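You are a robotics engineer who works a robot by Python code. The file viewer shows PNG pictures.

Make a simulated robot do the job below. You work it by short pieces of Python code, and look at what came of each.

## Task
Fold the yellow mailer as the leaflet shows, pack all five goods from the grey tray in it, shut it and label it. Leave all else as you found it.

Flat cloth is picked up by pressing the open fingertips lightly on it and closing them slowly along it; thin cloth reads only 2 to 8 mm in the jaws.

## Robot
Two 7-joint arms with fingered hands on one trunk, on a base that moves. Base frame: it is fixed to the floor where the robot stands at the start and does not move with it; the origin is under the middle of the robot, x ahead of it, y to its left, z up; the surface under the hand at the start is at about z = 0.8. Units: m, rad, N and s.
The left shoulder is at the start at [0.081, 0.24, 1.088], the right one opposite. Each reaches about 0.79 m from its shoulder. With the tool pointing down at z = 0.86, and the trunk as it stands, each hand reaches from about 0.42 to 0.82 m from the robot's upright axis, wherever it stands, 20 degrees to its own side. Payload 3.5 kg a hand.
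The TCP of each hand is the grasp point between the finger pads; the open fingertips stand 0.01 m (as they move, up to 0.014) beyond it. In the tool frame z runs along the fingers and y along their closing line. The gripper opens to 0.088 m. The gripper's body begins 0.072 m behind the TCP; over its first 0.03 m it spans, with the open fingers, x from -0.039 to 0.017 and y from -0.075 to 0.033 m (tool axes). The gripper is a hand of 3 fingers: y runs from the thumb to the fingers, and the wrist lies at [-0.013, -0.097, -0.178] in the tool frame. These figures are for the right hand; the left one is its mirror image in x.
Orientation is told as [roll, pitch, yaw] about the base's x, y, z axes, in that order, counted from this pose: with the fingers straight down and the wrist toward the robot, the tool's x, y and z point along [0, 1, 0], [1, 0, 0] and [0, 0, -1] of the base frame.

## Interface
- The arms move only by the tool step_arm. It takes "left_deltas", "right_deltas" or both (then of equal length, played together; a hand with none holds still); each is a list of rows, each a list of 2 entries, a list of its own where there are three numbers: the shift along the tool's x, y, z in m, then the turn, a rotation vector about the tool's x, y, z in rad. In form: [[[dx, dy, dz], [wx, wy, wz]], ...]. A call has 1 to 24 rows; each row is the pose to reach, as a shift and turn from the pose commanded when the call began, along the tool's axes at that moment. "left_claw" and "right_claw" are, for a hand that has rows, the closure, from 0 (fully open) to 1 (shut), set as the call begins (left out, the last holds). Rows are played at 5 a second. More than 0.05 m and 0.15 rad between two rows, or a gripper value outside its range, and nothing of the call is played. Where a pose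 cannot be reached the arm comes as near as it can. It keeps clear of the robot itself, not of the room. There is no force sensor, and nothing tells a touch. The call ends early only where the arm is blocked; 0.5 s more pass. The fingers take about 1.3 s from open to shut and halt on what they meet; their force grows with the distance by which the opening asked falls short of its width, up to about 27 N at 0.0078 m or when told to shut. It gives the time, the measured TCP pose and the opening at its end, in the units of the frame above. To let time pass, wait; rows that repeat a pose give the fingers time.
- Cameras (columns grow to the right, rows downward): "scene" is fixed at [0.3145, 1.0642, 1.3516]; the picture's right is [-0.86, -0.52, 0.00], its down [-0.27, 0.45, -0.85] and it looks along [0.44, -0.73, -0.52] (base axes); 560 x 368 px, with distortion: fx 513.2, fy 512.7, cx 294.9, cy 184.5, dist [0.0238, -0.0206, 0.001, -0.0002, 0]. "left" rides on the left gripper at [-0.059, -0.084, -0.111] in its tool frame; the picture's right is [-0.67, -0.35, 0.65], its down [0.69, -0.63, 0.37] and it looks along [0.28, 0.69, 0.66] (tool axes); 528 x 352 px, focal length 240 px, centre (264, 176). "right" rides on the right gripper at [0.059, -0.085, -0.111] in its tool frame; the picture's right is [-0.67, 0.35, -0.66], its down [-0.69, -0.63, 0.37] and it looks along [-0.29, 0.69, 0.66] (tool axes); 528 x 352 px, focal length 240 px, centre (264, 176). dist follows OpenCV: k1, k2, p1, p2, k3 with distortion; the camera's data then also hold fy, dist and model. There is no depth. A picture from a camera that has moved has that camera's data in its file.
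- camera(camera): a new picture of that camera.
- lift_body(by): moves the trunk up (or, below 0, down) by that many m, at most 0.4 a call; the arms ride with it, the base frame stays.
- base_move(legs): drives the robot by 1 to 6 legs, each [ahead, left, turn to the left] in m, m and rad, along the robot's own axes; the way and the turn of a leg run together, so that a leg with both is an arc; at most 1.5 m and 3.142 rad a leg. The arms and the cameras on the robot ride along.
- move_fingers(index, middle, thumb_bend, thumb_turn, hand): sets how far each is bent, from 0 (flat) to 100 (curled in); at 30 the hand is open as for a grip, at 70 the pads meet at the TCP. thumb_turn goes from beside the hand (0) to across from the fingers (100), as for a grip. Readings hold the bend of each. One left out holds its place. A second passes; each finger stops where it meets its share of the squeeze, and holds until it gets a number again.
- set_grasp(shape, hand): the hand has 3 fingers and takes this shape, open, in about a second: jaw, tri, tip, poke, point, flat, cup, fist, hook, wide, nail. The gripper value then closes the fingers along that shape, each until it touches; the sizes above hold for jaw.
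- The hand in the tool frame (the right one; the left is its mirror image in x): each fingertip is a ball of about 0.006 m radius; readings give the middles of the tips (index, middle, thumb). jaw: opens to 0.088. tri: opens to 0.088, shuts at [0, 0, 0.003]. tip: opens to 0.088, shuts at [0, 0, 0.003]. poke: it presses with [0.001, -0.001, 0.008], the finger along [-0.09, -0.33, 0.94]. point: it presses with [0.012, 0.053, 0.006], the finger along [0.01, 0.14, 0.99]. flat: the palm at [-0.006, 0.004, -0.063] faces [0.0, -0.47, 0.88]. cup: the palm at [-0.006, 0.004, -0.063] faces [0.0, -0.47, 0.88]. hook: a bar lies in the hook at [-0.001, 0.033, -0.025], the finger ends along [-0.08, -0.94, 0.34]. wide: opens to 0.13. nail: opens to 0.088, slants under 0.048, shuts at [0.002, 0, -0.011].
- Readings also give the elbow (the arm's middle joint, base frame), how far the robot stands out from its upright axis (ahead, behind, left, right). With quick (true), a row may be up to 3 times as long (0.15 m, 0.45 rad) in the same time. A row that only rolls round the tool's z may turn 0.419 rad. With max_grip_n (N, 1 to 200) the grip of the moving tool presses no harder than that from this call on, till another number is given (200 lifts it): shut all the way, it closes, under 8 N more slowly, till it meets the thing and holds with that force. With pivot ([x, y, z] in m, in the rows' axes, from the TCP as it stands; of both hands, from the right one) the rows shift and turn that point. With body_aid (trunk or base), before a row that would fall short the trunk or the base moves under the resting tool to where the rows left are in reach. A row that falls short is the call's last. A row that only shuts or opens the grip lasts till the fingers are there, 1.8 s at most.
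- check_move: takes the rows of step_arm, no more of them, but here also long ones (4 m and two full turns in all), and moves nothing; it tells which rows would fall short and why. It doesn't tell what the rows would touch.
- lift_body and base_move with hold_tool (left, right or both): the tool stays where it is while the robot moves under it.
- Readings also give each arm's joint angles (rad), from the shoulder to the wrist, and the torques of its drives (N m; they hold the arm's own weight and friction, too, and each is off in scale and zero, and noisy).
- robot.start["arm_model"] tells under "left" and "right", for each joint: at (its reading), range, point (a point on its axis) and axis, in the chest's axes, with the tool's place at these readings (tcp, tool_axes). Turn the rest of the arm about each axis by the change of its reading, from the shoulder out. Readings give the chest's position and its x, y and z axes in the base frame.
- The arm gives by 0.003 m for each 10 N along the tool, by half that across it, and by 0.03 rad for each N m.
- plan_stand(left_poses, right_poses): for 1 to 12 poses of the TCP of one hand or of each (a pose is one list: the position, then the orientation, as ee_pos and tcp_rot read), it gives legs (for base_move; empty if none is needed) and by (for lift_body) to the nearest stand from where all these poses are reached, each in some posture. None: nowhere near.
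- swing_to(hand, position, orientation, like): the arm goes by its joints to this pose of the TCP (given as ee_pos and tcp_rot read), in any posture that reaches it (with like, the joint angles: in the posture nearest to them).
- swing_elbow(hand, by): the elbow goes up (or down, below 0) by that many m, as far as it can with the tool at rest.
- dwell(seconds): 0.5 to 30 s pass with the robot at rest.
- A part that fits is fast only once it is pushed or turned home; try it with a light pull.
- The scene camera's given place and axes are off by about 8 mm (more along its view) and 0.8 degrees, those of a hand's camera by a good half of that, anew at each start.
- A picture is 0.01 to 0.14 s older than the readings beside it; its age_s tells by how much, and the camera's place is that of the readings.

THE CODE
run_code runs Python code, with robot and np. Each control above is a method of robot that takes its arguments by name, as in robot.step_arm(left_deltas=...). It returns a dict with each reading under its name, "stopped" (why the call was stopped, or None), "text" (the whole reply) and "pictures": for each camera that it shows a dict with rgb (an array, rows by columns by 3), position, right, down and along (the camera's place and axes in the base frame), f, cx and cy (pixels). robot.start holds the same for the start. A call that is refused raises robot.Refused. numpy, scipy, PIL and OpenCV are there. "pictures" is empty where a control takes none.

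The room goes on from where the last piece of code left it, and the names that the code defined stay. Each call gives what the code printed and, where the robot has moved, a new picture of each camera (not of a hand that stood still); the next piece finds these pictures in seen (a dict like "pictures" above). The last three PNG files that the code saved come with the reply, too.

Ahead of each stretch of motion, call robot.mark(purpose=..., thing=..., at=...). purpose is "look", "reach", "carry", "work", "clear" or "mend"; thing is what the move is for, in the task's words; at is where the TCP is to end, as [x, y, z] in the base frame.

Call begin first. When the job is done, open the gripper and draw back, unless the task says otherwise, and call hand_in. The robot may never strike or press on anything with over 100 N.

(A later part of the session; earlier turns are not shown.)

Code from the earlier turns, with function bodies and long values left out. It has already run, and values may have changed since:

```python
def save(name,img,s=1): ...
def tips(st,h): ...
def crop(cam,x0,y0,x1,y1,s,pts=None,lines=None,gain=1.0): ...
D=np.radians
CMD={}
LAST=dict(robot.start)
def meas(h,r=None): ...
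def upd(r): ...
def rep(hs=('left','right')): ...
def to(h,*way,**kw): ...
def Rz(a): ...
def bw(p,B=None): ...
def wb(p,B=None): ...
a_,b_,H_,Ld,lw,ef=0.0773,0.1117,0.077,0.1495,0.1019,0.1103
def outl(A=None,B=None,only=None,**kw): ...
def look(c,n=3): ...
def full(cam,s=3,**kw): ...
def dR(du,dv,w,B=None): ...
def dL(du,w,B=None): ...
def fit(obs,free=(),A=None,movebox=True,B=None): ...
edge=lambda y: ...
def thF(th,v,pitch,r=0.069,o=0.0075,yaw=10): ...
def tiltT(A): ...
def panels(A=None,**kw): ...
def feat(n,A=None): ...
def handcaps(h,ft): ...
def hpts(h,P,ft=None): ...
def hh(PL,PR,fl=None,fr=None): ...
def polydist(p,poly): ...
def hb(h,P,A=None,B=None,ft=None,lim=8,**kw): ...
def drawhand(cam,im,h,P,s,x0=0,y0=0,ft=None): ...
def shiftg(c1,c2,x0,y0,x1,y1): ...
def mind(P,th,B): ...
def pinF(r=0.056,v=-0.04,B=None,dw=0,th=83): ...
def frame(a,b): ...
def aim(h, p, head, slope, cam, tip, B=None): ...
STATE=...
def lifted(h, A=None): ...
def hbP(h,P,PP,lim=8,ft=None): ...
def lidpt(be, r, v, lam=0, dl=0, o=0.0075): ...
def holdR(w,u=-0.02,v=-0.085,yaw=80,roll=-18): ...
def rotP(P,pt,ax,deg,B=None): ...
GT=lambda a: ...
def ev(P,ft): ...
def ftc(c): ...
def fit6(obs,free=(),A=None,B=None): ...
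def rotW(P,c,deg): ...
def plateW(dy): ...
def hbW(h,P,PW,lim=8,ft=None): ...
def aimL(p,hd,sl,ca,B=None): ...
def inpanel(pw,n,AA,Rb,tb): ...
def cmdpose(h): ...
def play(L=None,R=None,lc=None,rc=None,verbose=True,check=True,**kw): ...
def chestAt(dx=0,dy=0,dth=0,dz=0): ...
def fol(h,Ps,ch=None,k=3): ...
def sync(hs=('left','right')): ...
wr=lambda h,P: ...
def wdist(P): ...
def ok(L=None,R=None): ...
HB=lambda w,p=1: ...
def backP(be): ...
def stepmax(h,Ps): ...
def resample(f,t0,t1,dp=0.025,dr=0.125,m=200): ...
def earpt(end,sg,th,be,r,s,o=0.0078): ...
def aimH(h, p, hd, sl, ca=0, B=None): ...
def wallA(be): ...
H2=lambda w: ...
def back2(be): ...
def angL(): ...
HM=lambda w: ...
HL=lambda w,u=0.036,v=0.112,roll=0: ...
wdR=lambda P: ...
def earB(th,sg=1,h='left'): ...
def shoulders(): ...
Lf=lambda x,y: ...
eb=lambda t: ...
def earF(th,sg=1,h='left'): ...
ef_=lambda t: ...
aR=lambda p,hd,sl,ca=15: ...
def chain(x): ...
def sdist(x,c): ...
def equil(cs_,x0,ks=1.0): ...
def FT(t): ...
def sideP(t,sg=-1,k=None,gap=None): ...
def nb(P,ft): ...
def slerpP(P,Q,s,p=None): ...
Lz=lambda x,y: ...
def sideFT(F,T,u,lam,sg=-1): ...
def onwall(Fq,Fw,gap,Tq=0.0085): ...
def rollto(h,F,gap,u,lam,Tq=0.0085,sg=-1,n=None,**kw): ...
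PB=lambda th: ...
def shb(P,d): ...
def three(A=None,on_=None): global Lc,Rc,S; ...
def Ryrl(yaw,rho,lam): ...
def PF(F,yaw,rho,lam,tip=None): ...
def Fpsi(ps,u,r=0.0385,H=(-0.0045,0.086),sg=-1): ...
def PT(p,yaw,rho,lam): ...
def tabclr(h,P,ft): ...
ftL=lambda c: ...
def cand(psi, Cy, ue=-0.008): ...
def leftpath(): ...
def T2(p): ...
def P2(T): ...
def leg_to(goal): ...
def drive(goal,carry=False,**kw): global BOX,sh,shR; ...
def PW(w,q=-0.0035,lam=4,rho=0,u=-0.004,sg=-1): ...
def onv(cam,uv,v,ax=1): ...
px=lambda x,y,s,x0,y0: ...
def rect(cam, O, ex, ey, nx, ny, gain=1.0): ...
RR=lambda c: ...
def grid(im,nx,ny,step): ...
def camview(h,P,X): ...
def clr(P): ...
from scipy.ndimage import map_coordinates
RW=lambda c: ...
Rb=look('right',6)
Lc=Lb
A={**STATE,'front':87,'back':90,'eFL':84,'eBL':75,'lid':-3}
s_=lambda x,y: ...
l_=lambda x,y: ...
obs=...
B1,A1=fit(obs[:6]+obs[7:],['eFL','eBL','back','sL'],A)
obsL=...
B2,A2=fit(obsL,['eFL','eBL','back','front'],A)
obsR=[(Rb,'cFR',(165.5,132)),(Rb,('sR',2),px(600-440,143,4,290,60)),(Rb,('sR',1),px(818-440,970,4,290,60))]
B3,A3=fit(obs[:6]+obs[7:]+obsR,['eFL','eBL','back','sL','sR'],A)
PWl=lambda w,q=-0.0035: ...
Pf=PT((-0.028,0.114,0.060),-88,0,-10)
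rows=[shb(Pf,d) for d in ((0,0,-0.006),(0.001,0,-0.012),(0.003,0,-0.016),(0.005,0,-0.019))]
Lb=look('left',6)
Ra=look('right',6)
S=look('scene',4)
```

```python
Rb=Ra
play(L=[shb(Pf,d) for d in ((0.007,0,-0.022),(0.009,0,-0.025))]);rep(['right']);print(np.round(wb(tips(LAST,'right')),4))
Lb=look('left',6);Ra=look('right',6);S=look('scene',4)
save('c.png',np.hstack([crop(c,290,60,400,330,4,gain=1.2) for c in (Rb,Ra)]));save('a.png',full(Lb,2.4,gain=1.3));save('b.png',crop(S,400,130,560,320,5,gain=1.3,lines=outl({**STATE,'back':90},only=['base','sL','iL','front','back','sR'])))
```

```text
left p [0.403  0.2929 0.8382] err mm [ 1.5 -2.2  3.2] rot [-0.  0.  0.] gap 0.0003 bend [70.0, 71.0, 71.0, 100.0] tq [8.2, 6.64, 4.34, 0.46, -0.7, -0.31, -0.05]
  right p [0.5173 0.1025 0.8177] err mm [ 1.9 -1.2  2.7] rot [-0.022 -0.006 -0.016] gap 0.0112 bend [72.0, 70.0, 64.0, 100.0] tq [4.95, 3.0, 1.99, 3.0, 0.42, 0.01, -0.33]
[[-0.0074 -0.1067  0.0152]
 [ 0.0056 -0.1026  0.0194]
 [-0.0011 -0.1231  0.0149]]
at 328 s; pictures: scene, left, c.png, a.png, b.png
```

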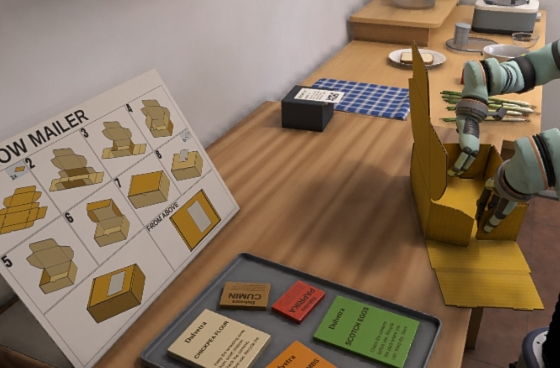

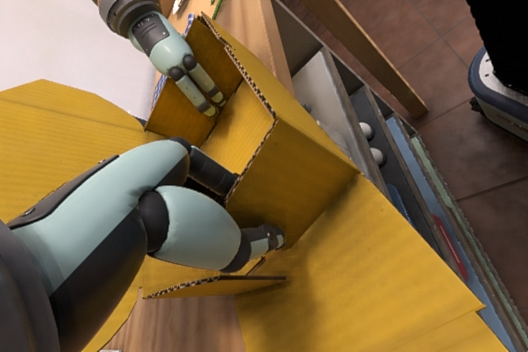

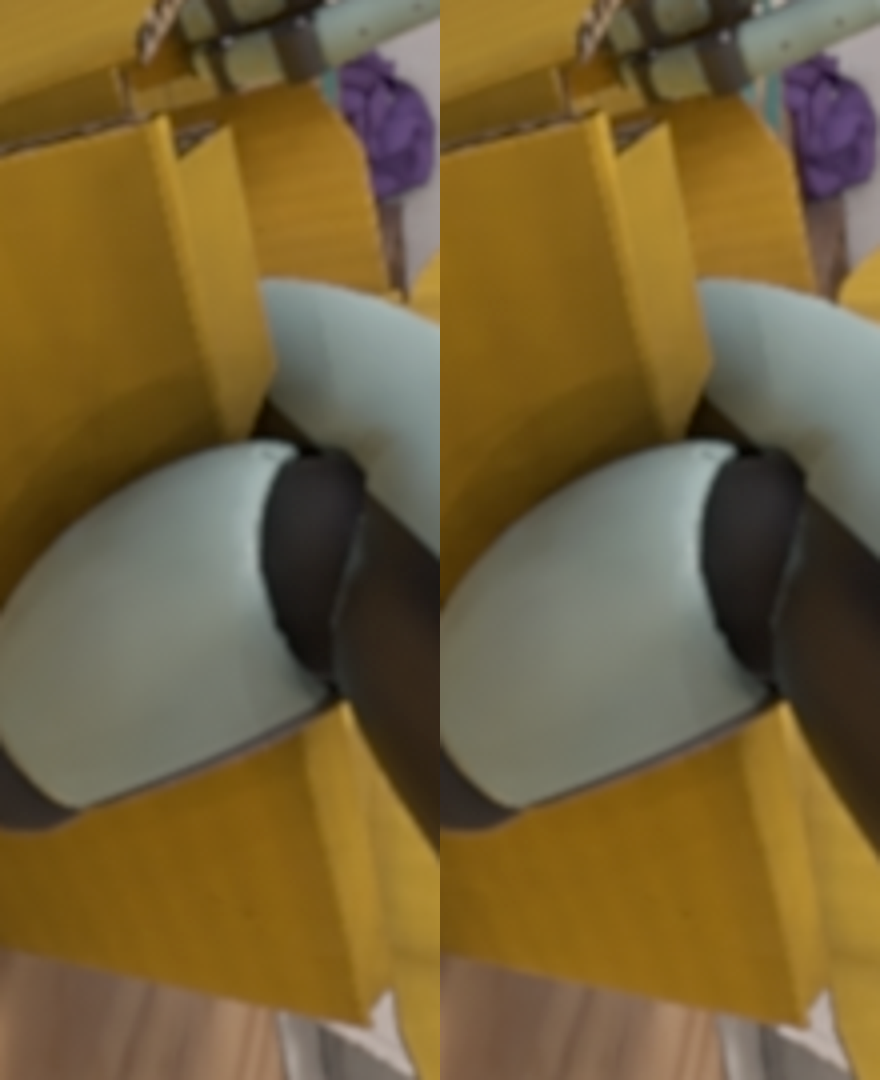

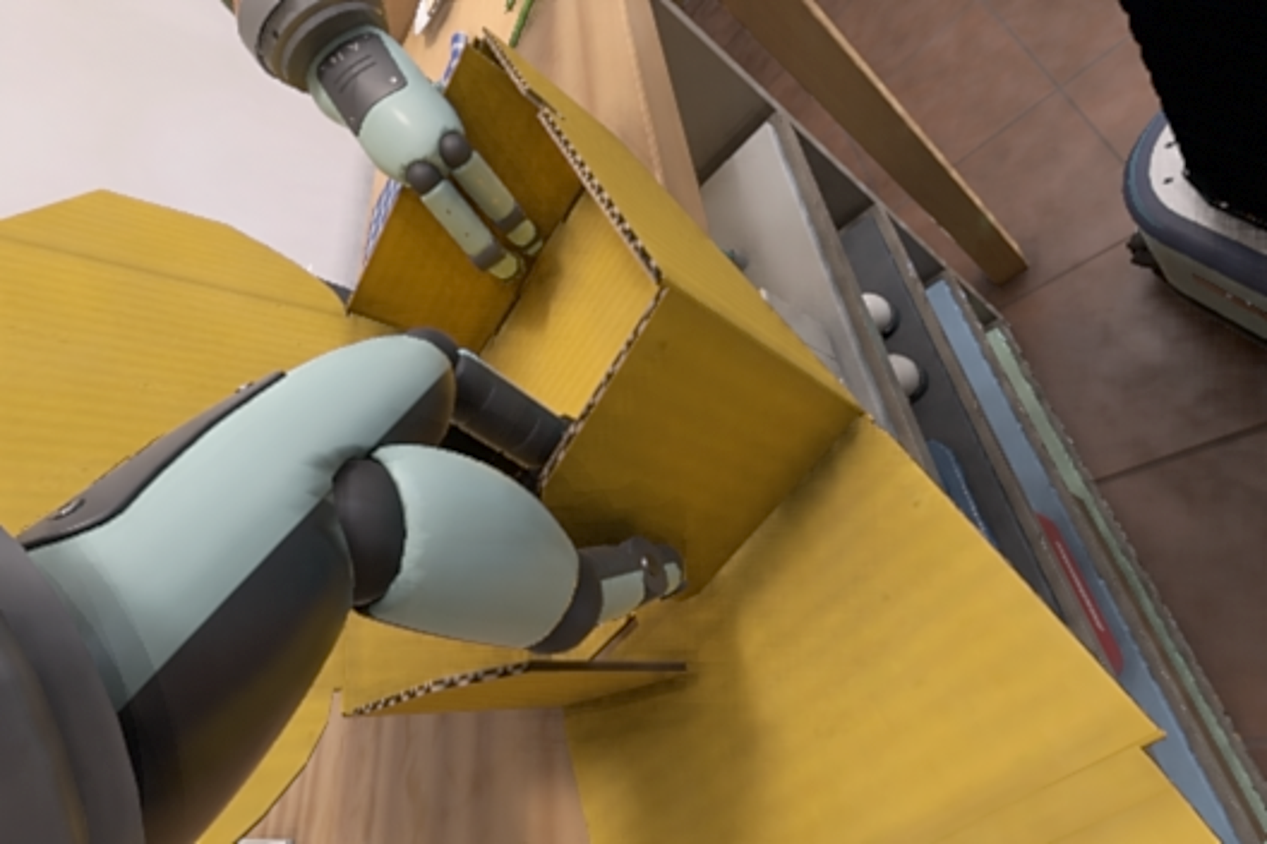

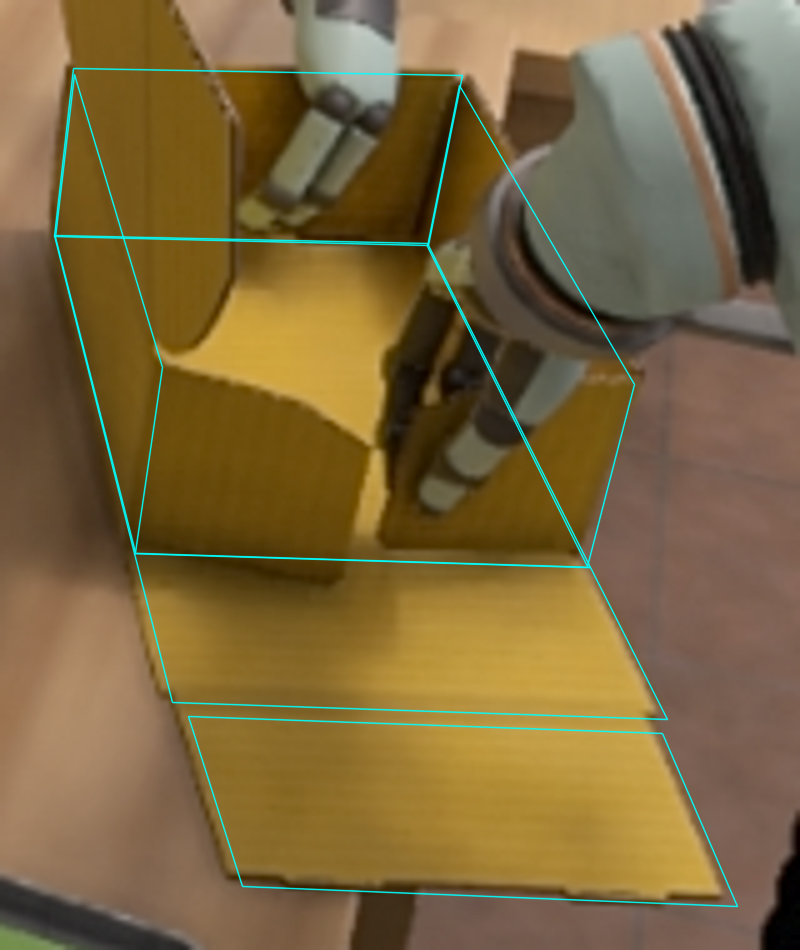

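```python
Rb=Ra;L0_=CMD['left'];hg=(-a_+0.003,0,0.002)
rows=[shb(rotP(L0_,hg,(0,1,0),d),(0,0,z)) for d,z in ((1.5,-0.001),(3,-0.002),(4.5,-0.003),(4.5,-0.003))]
play(L=rows,R=[PWl(0.012),PWl(0.010),PWl(0.008),PWl(0.008)]);print(np.round(wb(tips(LAST,'right')),4))
Lb=look('left',6);Ra=look('right',6);S=look('scene',4)
save('c.png',np.hstack([crop(c,290,60,400,330,4,gain=1.2) for c in (Rb,Ra)]));save('a.png',crop(Lb,130,0,300,170,6,gain=1.5));save('b.png',crop(S,400,130,560,320,5,gain=1.3,lines=outl({**STATE,'back':90},only=['base','sL','iL','front','back','sR'])))
```

```text
left p [0.4049 0.2959 0.8319] err mm [ 1.3 -0.3  4.3] rot [ 0.  0. -0.] gap 0.0003 bend [70.0, 71.0, 71.0, 100.0] tq [5.86, 6.1, 2.01, 0.61, -0.42, -0.72, 0.07]
  right p [0.5165 0.1028 0.8161] err mm [ 1.1 -0.9  8.1] rot [-0.032 -0.002 -0.018] gap 0.0115 bend [72.0, 70.0, 63.0, 100.0] tq [0.09, 2.96, -2.75, -0.94, 0.42, -0.67, -0.37]
[[-0.0082 -0.1054  0.0145]
 [ 0.0051 -0.102   0.0177]
 [-0.0018 -0.1221  0.0148]]
at 329 s; pictures: scene, left, c.png, a.png, b.png
```

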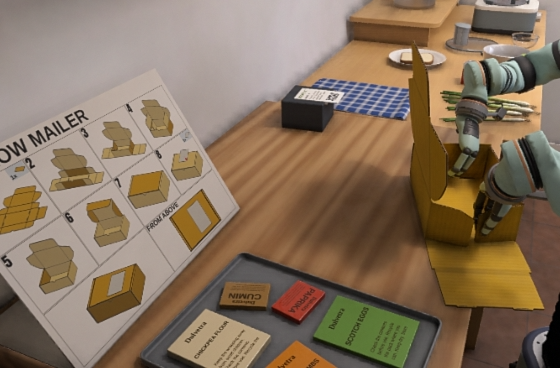

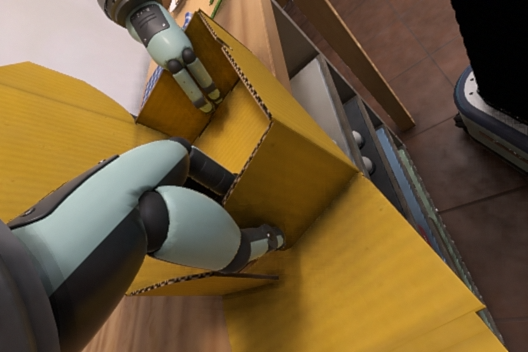

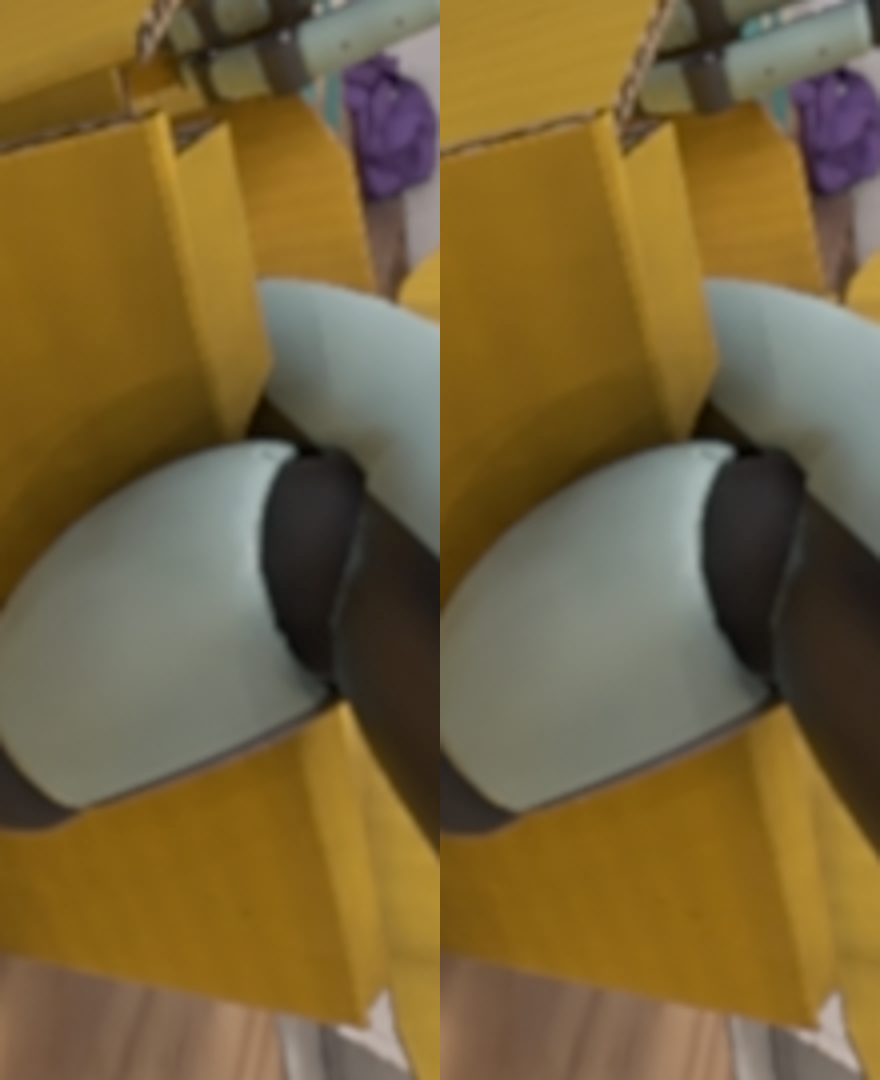

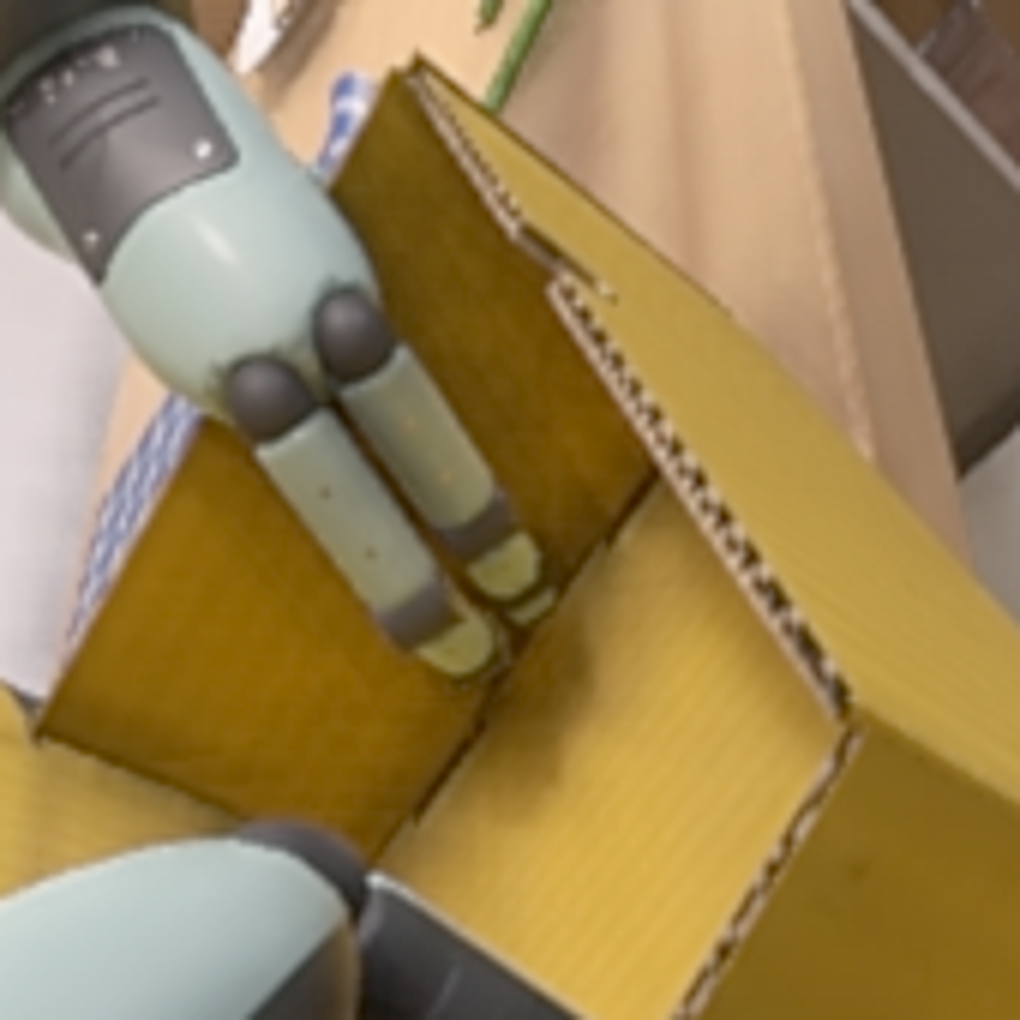

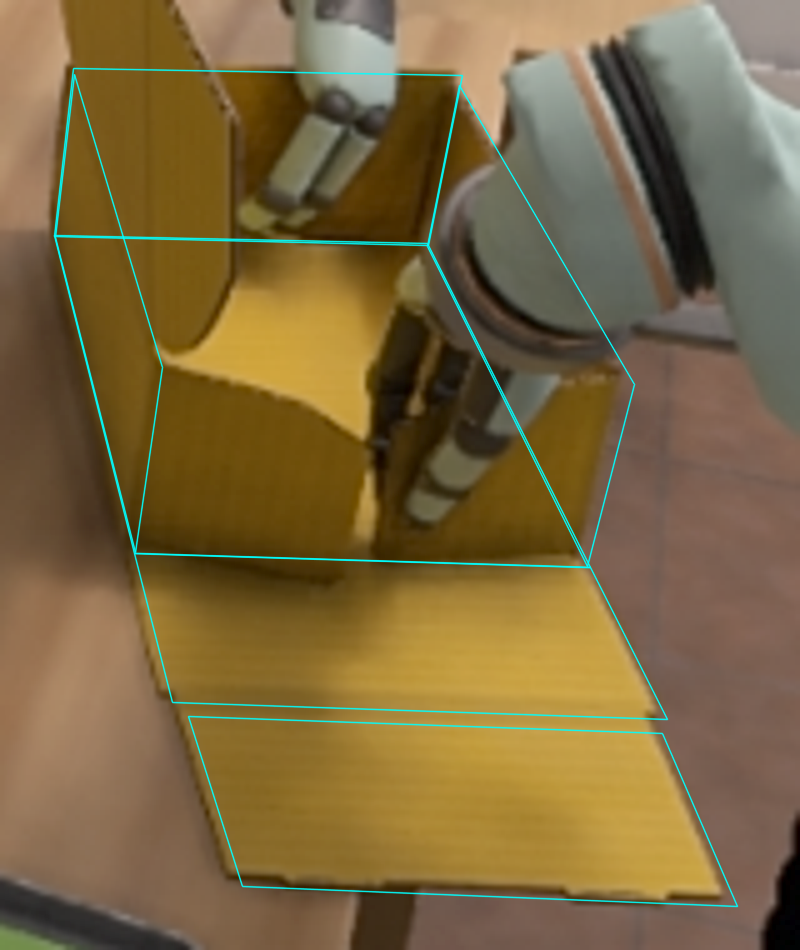

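```python
def band(c):
    g=c['rgb'].astype(float);xs=np.arange(320,372,0.25);prof=np.zeros((len(xs),3))
    for y in np.arange(133,146,1.0):
        for k in range(3): prof[:,k]+=map_coordinates(g[...,k],[np.full(len(xs),y),xs+(y-139)*0.2],order=3)/13
    i1=np.argmax(np.gradient(prof[:,0])[:110]);i2=np.argmax(np.gradient(prof[:,2]));return xs[i1],xs[i2],xs[i2]-xs[i1]
print(band(Rb),band(Ra),list(LAST.keys())[-4:])
RR=lambda c:rect(c,(0.10,-0.108,0.025),(-0.2,0,0),(0,0,-0.04),1400,280,1.8)
ims=[RR(Lb)]
upd(robot.move_fingers(index=64,middle=63,hand='right'));rep(['right']);print(np.round(wb(tips(LAST,'right')),4))
L1=look('left',6);R1=look('right',6);print(band(R1));ims.append(RR(L1))
save('b.png',np.vstack(ims));save('c.png',np.hstack([crop(c,305,65,375,145,7,gain=1.2) for c in (Ra,R1)]))
```

```text
(np.float64(337.25), np.float64(354.75), np.float64(17.5)) (np.float64(339.5), np.float64(356.5), np.float64(17.0)) ["right joints allow a turn about the tool's z of", 'left hand out of reach, approached as far as the arm can', 'right hand out of reach, approached as far as the arm can', 'taken']
  right p [0.5167 0.1024 0.8161] err mm [ 1.3 -1.3  8.1] rot [-0.028 -0.001 -0.017] gap 0.0115 bend [66.0, 63.0, 63.0, 100.0] tq [0.09, 2.5, -2.4, -0.12, 0.32, -0.5, -0.33]
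[[-0.0075 -0.0973  0.0129]
 [ 0.0071 -0.0977  0.0155]
 [-0.0017 -0.1225  0.0147]]
(np.float64(339.25), np.float64(356.75), np.float64(17.5))
at 331 s; pictures: scene, b.png, c.png
```

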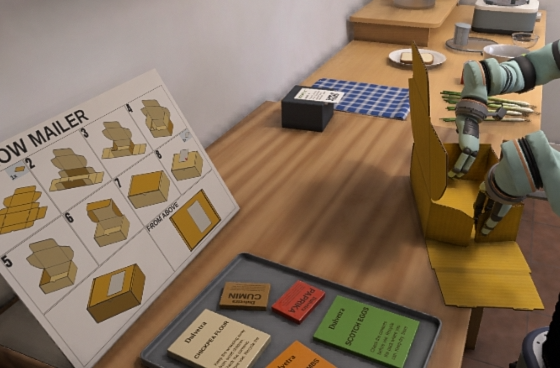

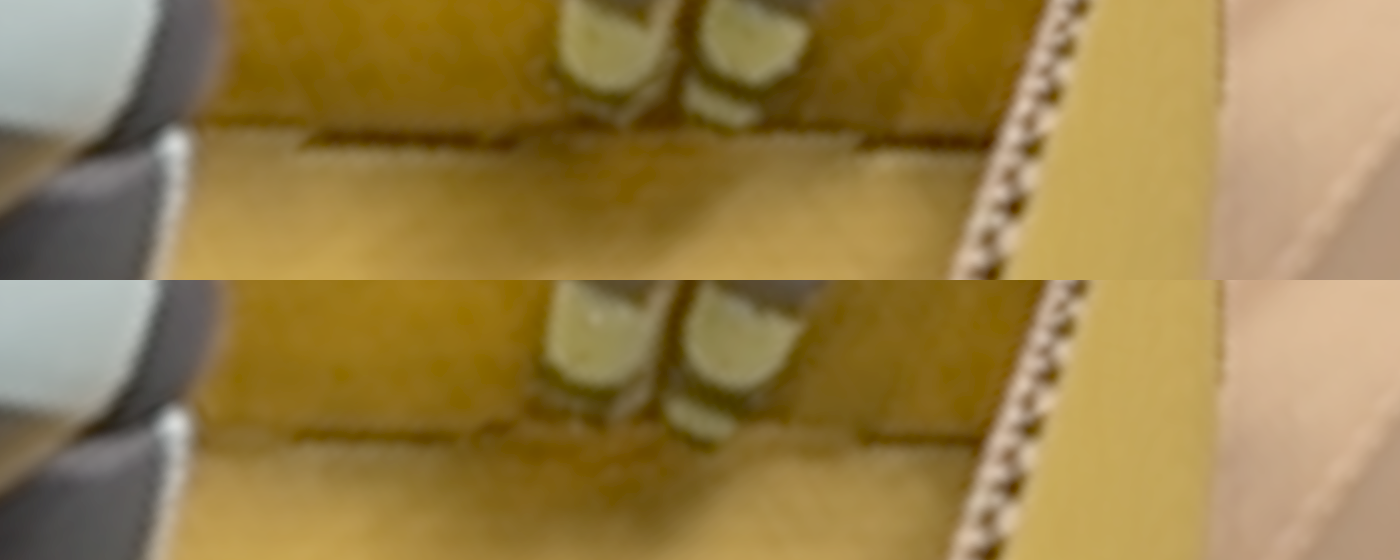

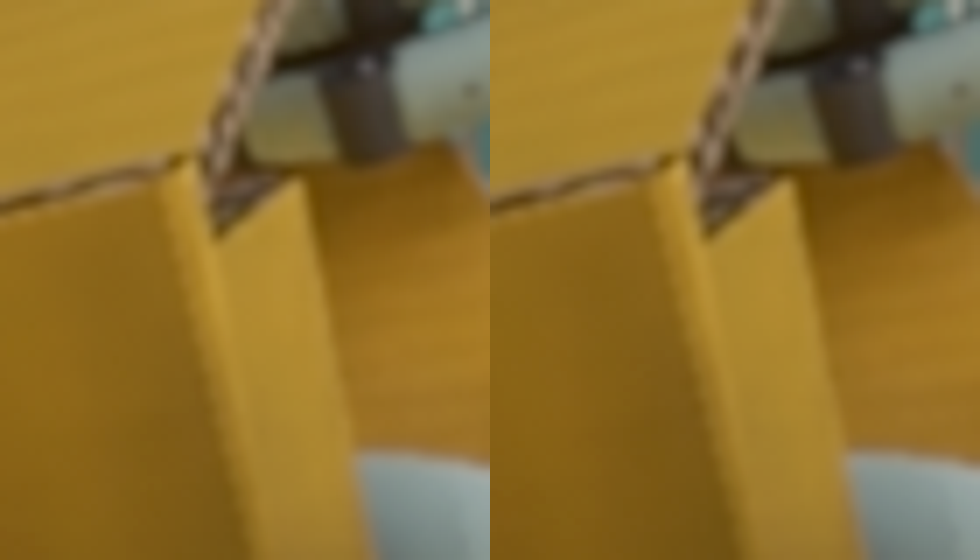

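```python
upd(robot.dwell(seconds=1.0));R1b=look('right',6);print(band(R1b))
upd(robot.move_fingers(index=59,middle=58,hand='right'));rep(['right']);print(np.round(wb(tips(LAST,'right')),4));print(LAST['text'][:200])
L2=look('left',6);R2=look('right',6);print(band(R2));ims.append(RR(L2))
save('b.png',np.vstack(ims))
```

```text
(np.float64(339.25), np.float64(356.5), np.float64(17.25))
  right p [0.5168 0.1023 0.816 ] err mm [ 1.4 -1.4  8. ] rot [-0.026 -0.    -0.016] gap 0.0193 bend [58.0, 57.0, 63.0, 100.0] tq [0.36, 2.51, -2.13, 0.21, 0.38, -0.42, -0.38]
[[-0.0064 -0.0884  0.013 ]
 [ 0.0067 -0.0894  0.0158]
 [-0.0017 -0.1227  0.0146]]
time_s: 332.9
left_ee_pos: [0.4053, 0.2957, 0.8319]
left_tcp_rot: [0.096, 0.004, -1.063]
left_finger_gap: 0.0003
left_shape: wide
left_bend: [70.0, 71.0, 71.0, 100.0]
left_fingertips: [[-0.006, 0.0041
(np.float64(339.5), np.float64(357.0), np.float64(17.5))
at 333 s; pictures: scene, right, b.png
```

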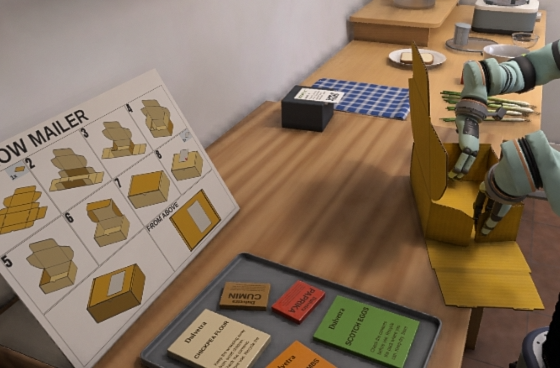

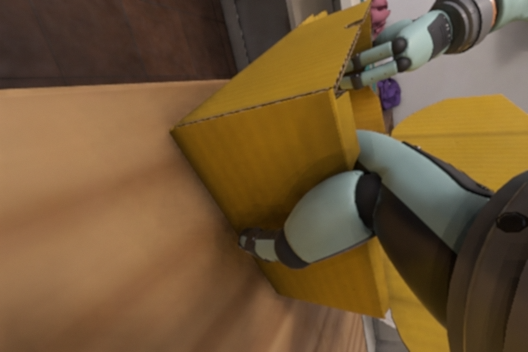

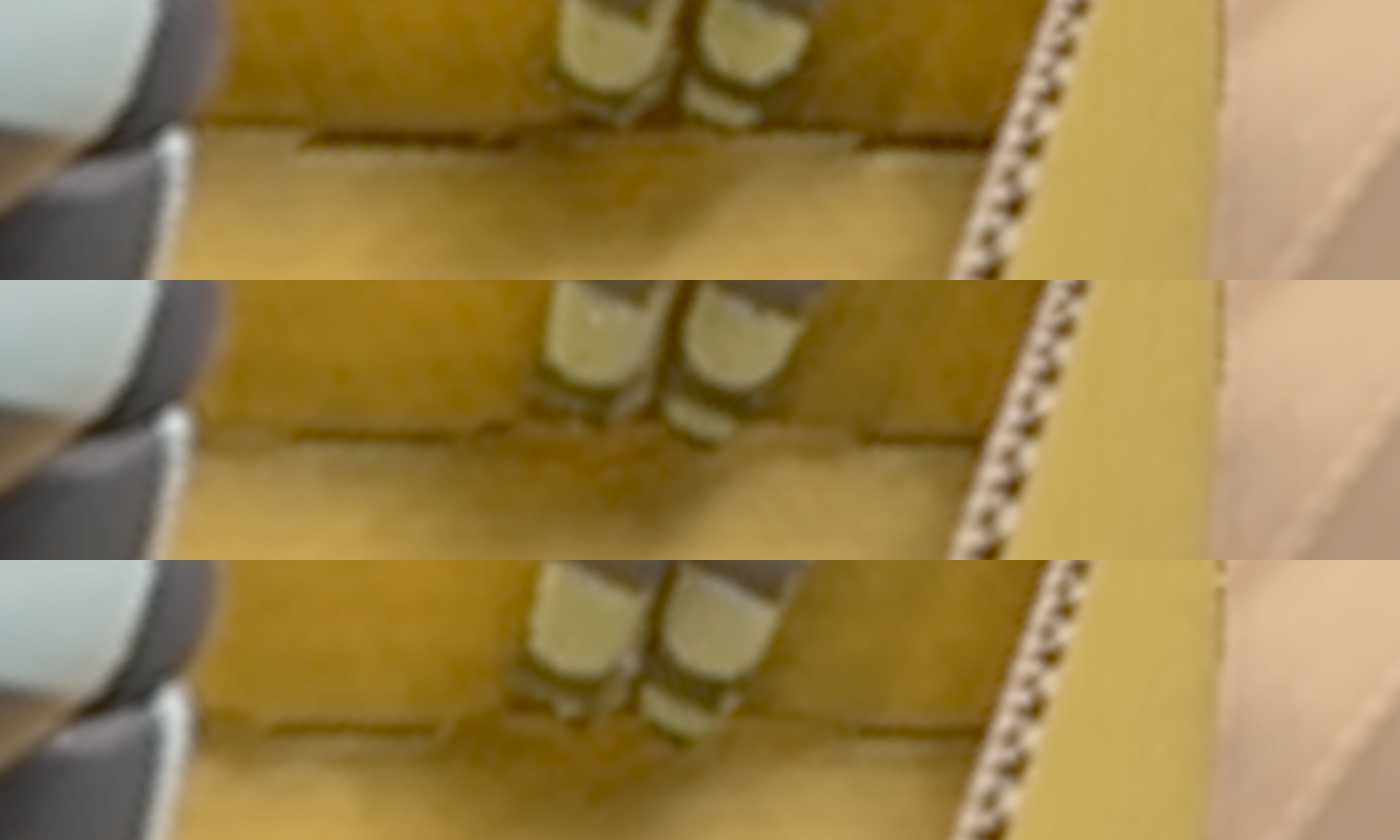

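```python
S=look('scene',6)
obsR=[(R2,'cFR',(173.5,129.5)),(R2,('sR',2),px(607-440,117,4,290,60)),(R2,('sR',1),px(810-440,1026,4,290,60))]
s5=lambda x,y:px(x,y,5,400,130)
obsS=[(S,('iL',1),s5(227,874)),(S,('iL',2),s5(722,896)),(S,('sL',2),s5(655,714)),(S,'cFL',s5(582,556)),(S,'cBL',s5(133,550))]
obsL=[(L2,'cFL',(360,173)),(L2,'cBL',(222,296)),(L2,('eFL',4),(272,119))]
A={**STATE,'front':91,'back':90,'eFL':88,'eBL':68,'lid':-2}
AA,R6_,t6,x6=fit6(obsS+obsR+obsL,['sR','sL'],A)
Bn=[x6[0],x6[1],x6[2]];print(np.round(wb(tips(LAST,'right'),Bn),4))
# ridge from the right camera + left camera
print('ridge by right cam',np.round(onv(R2,px(670-440,126,4,290,60),-0.107),4),np.round(onv(R2,px(670-440,126,4,290,60),-0.110),4))
for v in (-0.104,-0.107,-0.110): print(v,np.round(onv(L2,px(392,72,6,130,0),v),4),np.round(onv(L2,px(42,728,6,130,0),v),4))
```

```text
xy [0.4751 0.1993] yaw 26.3 dz 0.0011 rx,ry [0.2 0.7] {'sR': np.float64(88.9), 'sL': np.float64(-0.6)} res [-1.9  0.  -2.1 -0.5 -1.6 -1.4 -1.3 -0.2 -2.7 -1.5 -0.6 -2.1  0.6  1.9  0.3 -1.3  1.8 -1.  -0.2  1.3  1.  -1.4]
[[-0.0088 -0.0838  0.013 ]
 [ 0.0043 -0.0847  0.0158]
 [-0.0037 -0.118   0.0146]]
ridge by right cam [-0.0693 -0.107   0.0852] [-0.0704 -0.11    0.0858]
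-0.104 [-0.0694 -0.104   0.0832] [ 0.0704 -0.104   0.0826]
-0.107 [-0.0692 -0.107   0.0826] [ 0.072 -0.107  0.082]
-0.11 [-0.069  -0.11    0.0821] [ 0.0736 -0.11    0.0815]
at 333 s; pictures: none, as the robot has not moved
```

```python
Rnow=CMD['right'];BOX=list(Bn);STATE.update(front=90,back=90,lid=-2,eFL=84,eBL=68,dL=12)
print(np.round(wb(Rnow[0]),4),np.round(wb(meas('right')[0]),4))
fcL=np.array([[-0.0045,0.0045,0.003],[0.0095,0.0045,0.003],[0,-0.006,0.003]])
def PPress(w,u=0.042,v=-0.1065,lam=-10,rho=0,yaw=-90):
    R=Rz(BOX[2])@Ryrl(yaw,rho,lam);return (bw((u,v,w))-R@fcL[0],R)
for u in (0.035,0.042,0.05):
  for lam in (-8,-14):
    P=PPress(0.088,u,lam=lam);print(u,lam,hh(P,meas('right'),fl=fcL),hb('left',P,STATE,ft=fcL,lim=15),round(wdist(P),3))
up=PT((-0.015,0.10,0.11),-89,0,-10);mid=PT((0.02,-0.02,0.115),-90,0,-11)
rows=to('left',shb(CMD['left'],(0,0,0.035)),up,mid,PPress(0.106,0.045,lam=-11),PPress(0.096,0.045,lam=-11));print(len(rows),ok(L=rows),min(hh(P,meas('right'),fl=ftL(0.75))[0] for P in rows))
```

```text
[-0.0062 -0.1036  0.008 ] [-0.0056 -0.1055  0.016 ]
0.035 -8 (21, 'palm', 'ring') {'lid:ring': 7, 'lid:wrist': 12, 'tuck:ring': 12, 'tuck:wrist': 10, 'eBR:ix3': 7, 'eBR:mid2': 15, 'eBR:mid3': 8, 'eBR:th3': 13, 'sR:ix2': 9, 'sR:ix3': 1, 'sR:mid2': 9, 'sR:mid3': 3, 'sR:th3': 10, 'pR:ix2': 10, 'pR:ix3': 0, 'pR:mid2': 9, 'pR:mid3': 2, 'pR:th3': 5, 'iR:ix2': 11, 'iR:ix3': 0, 'iR:mid2': 12, 'iR:mid3': 2, 'iR:th3': 5} 0.493
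0.035 -14 (15, 'palm', 'ring') {'eBR:ix3': 7, 'eBR:mid3': 10, 'eBR:th3': 13, 'sR:ix2': 9, 'sR:ix3': 1, 'sR:mid2': 10, 'sR:mid3': 4, 'sR:th3': 10, 'pR:ix2': 10, 'pR:ix3': 0, 'pR:mid2': 10, 'pR:mid3': 4, 'pR:th3': 5, 'iR:ix2': 11, 'iR:ix3': 0, 'iR:mid2': 13, 'iR:mid3': 3, 'iR:th3': 5} 0.476
0.042 -8 (26, 'palm', 'ring') {'lid:mid3': 15, 'lid:ring': 0, 'lid:wrist': 5, 'tuck:ring': 7, 'tuck:wrist': 3, 'eBR:ix3': 7, 'eBR:mid2': 14, 'eBR:mid3': 8, 'eBR:th3': 12, 'sR:ix2': 9, 'sR:ix3': 1, 'sR:mid2': 9, 'sR:mid3': 3, 'sR:th3': 10, 'pR:ix2': 10, 'pR:ix3': 0, 'pR:mid2': 9, 'pR:mid3': 2, 'pR:th3': 5, 'iR:ix2': 11, 'iR:ix3': 0, 'iR:mid2': 12, 'iR:mid3': 2, 'iR:th3': 5, 'dR:mid2': 14, 'dR:mid3': 14} 0.499
0.042 -14 (20, 'palm', 'ring') {'lid:mid3': 15, 'lid:ring': 13, 'eBR:ix3': 7, 'eBR:mid3': 9, 'eBR:th3': 13, 'sR:ix2': 9, 'sR:ix3': 1, 'sR:mid2': 10, 'sR:mid3': 4, 'sR:th3': 10, 'pR:ix2': 10, 'pR:ix3': 0, 'pR:mid2': 10, 'pR:mid3': 4, 'pR:th3': 5, 'iR:ix2': 11, 'iR:ix3': 0, 'iR:mid2': 13, 'iR:mid3': 3, 'iR:th3': 5, 'dR:mid2': 15, 'dR:mid3': 14} 0.482
0.05 -8 (33, 'palm', 'ring') {'back:mid3': 10, 'lid:mid2': 13, 'lid:mid3': 7, 'lid:palm': 8, 'lid:ring': -8, 'lid:wrist': -3, 'tuck:ring': 2, 'tuck:wrist': -5, 'eBR:ix3': 6, 'eBR:mid2': 14, 'eBR:mid3': 7, 'eBR:th3': 12, 'sR:ix2': 9, 'sR:ix3': 1, 'sR:mid2': 9, 'sR:mid3': 3, 'sR:th3': 10, 'pR:ix2': 10, 'pR:ix3': 0, 'pR:mid2': 9, 'pR:mid3': 2, 'pR:th3': 5, 'iR:ix2': 11, 'iR:ix3': 0, 'iR:mid2': 12, 'iR:mid3': 2, 'iR:th3': 5, 'dR:mid1': 8, 'dR:mid2': 6, 'dR:mid3': 6, 'dR:palm': 8} 0.507
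0.05 -14 (27, 'palm', 'ring') {'back:mid3': 11, 'lid:mid2': 14, 'lid:mid3': 7, 'lid:ring': 5, 'lid:wrist': 12, 'tuck:ring': 10, 'tuck:wrist': 11, 'eBR:ix3': 6, 'eBR:mid3': 9, 'eBR:th3': 12, 'sR:ix2': 9, 'sR:ix3': 1, 'sR:mid2': 10, 'sR:mid3': 4, 'sR:th3': 10, 'pR:ix2': 10, 'pR:ix3': 0, 'pR:mid2': 10, 'pR:mid3': 4, 'pR:th3': 5, 'iR:ix2': 11, 'iR:ix3': 0, 'iR:mid2': 13, 'iR:mid3': 3, 'iR:th3': 5, 'dR:mid1': 11, 'dR:mid2': 7, 'dR:mid3': 7} 0.489
12 OK 29
at 333 s; pictures: scene
```

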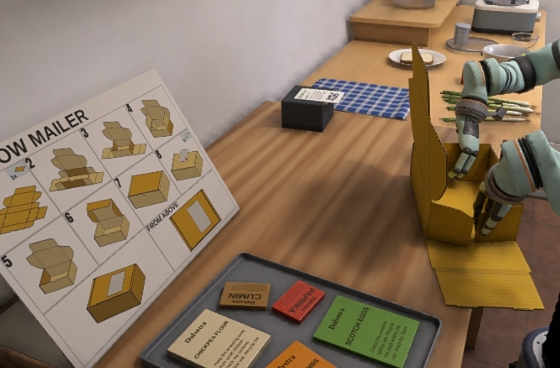

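```python
upd(robot.move_fingers(index=72,middle=71,hand='right'));print(LAST['right_bend'],np.round(wb(tips(LAST,'right')),4))
Rm=meas('right');Rg=(Rm[0]+[-0.001,0.0005,-0.001],Rm[1]);Lm=meas('left')
PP_=lambda w,v=-0.1065:PPress(w,0.036,v,lam=-12)
robot.mark(purpose='mend',thing='top of the right inner wall',at=[float(x) for x in PP_(0.09)[0]])
play(L=[(Lm[0]+[-0.001,0,0.0],CMD['left'][1])],R=[Rg])
play(L=[CMD['left']],lc=0.75)
rows=to('left',shb(CMD['left'],(0,0,0.035)),up,mid,PP_(0.106),PP_(0.097),n=12)
play(L=rows[:5]);play(L=rows[5:],lc=1.0,max_grip_n=25);rep(['right'])
print(np.round(wb(tips(LAST,'left')),4),LAST['left_fingertips'],np.round(wb(tips(LAST,'right')),4))
L1=look('left',6);R1=look('right',6);print(band(R1))
save('a.png',full(L1,2.5,gain=1.4));save('c.png',crop(R1,280,60,460,340,4,gain=1.2))
```

```text
[64.0, 62.0, 63.0, 100.0] [[-0.01   -0.093   0.0096]
 [ 0.0055 -0.0907  0.0157]
 [-0.0039 -0.1175  0.0149]]
  left p [0.4075 0.2956 0.8332] err mm [ 3.4 -0.1  1.3] rot [ 0.001  0.003 -0.   ] gap 0.0003 bend [70.0, 71.0, 71.0, 100.0] tq [8.97, 6.83, 5.27, 2.26, -0.15, 0.0, 0.07]
  right p [0.5196 0.1009 0.8177] err mm [ 4.2 -2.3  2.3] rot [-0.021 -0.007 -0.014] gap 0.0081 bend [64.0, 62.0, 64.0, 100.0] tq [5.21, 2.32, 2.49, 4.54, 0.47, 0.39, -0.19]
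  left p [0.406  0.2957 0.8332] err mm [1.9 0.  1.3] rot [ 0.005  0.003 -0.   ] gap 0.0309 bend [55.0, 55.0, 55.0, 100.0] tq [10.2, 5.96, 5.66, 2.35, 0.22, 0.29, 0.1]
  left p [0.4427 0.2576 0.9134] err mm [ 3.3 -1.3  0.5] rot [0.003 0.002 0.002] gap 0.031 bend [55.0, 55.0, 55.0, 100.0] tq [11.15, 5.73, 5.95, 1.91, 0.09, 0.36, 0.1]
  left p [0.5596 0.125  0.8999] err mm [ 3.7 -0.5 -1. ] rot [0.003 0.003 0.004] gap 0.0 bend [72.0, 72.0, 75.0, 100.0] tq [14.09, 2.83, 5.4, 2.65, 0.16, 0.29, 0.1]
  right p [0.5176 0.1019 0.8177] err mm [ 2.2 -1.3  2.3] rot [-0.004  0.002 -0.008] gap 0.0037 bend [64.0, 62.0, 66.0, 100.0] tq [5.12, 2.53, 2.18, 3.36, 0.19, 0.0, -0.18]
[[ 0.0384 -0.1028  0.0964]
 [ 0.0535 -0.1044  0.1008]
 [ 0.0457 -0.1049  0.1007]] [[-0.0051, -0.0013, 0.0025], [0.0106, 0.0004, 0.0013], [0.0029, 0.0008, -0.0002]] [[-0.0086 -0.0956  0.0112]
 [ 0.0064 -0.092   0.0169]
 [-0.0051 -0.1134  0.0157]]
(np.float64(335.25), np.float64(352.5), np.float64(17.25))
at 341 s; pictures: scene, right, left, a.png, c.png
```

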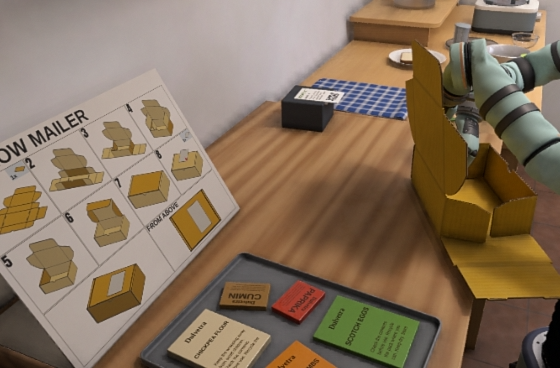

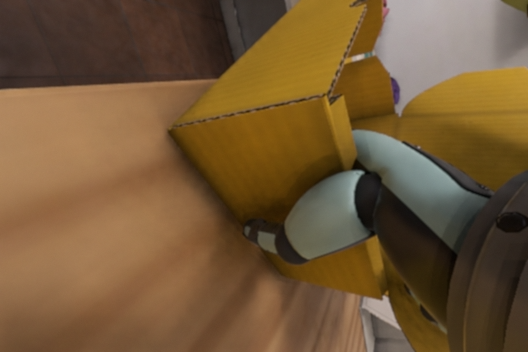

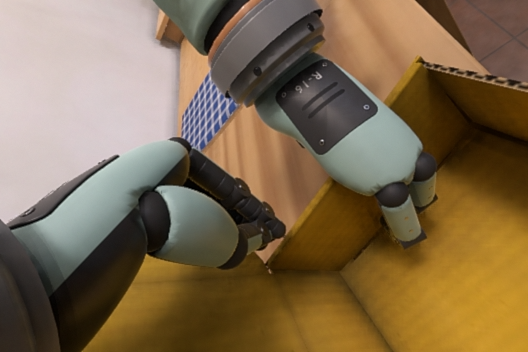

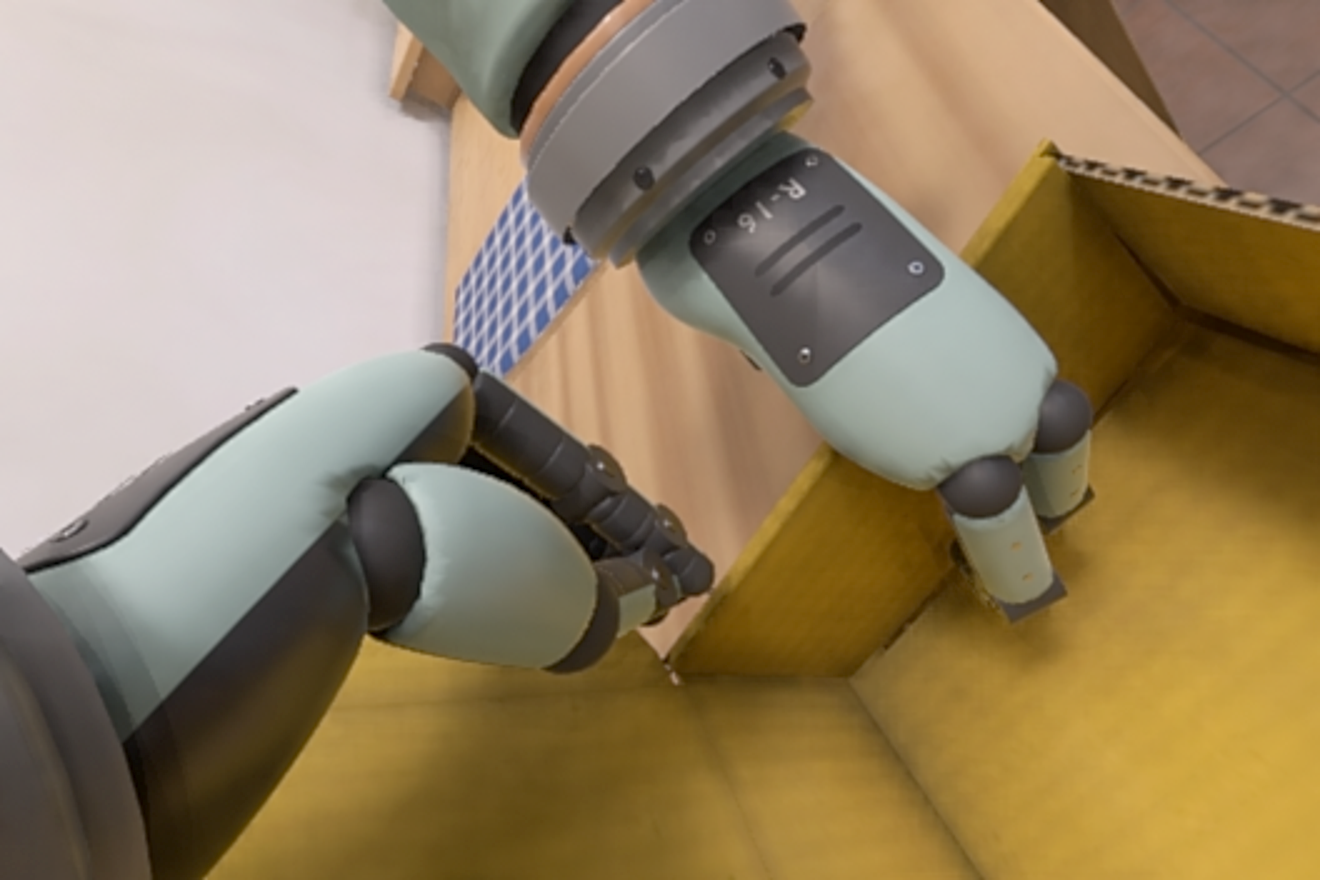

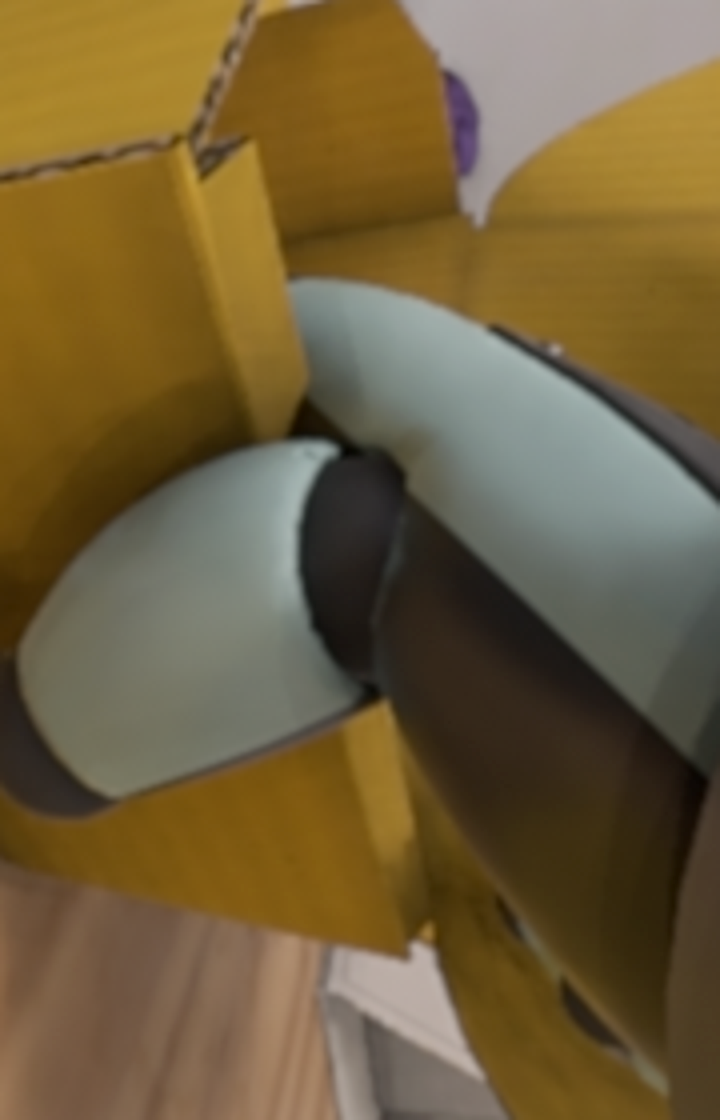

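```python
L1=look('left',10);S=look('scene',6)
save('a.png',crop(L1,250,200,400,300,9,gain=1.7));save('b.png',crop(L1,400,40,528,190,8,gain=1.8));save('c.png',crop(S,400,120,560,320,5,gain=1.3))
```

```text
at 341 s; pictures: a.png, b.png, c.png
```

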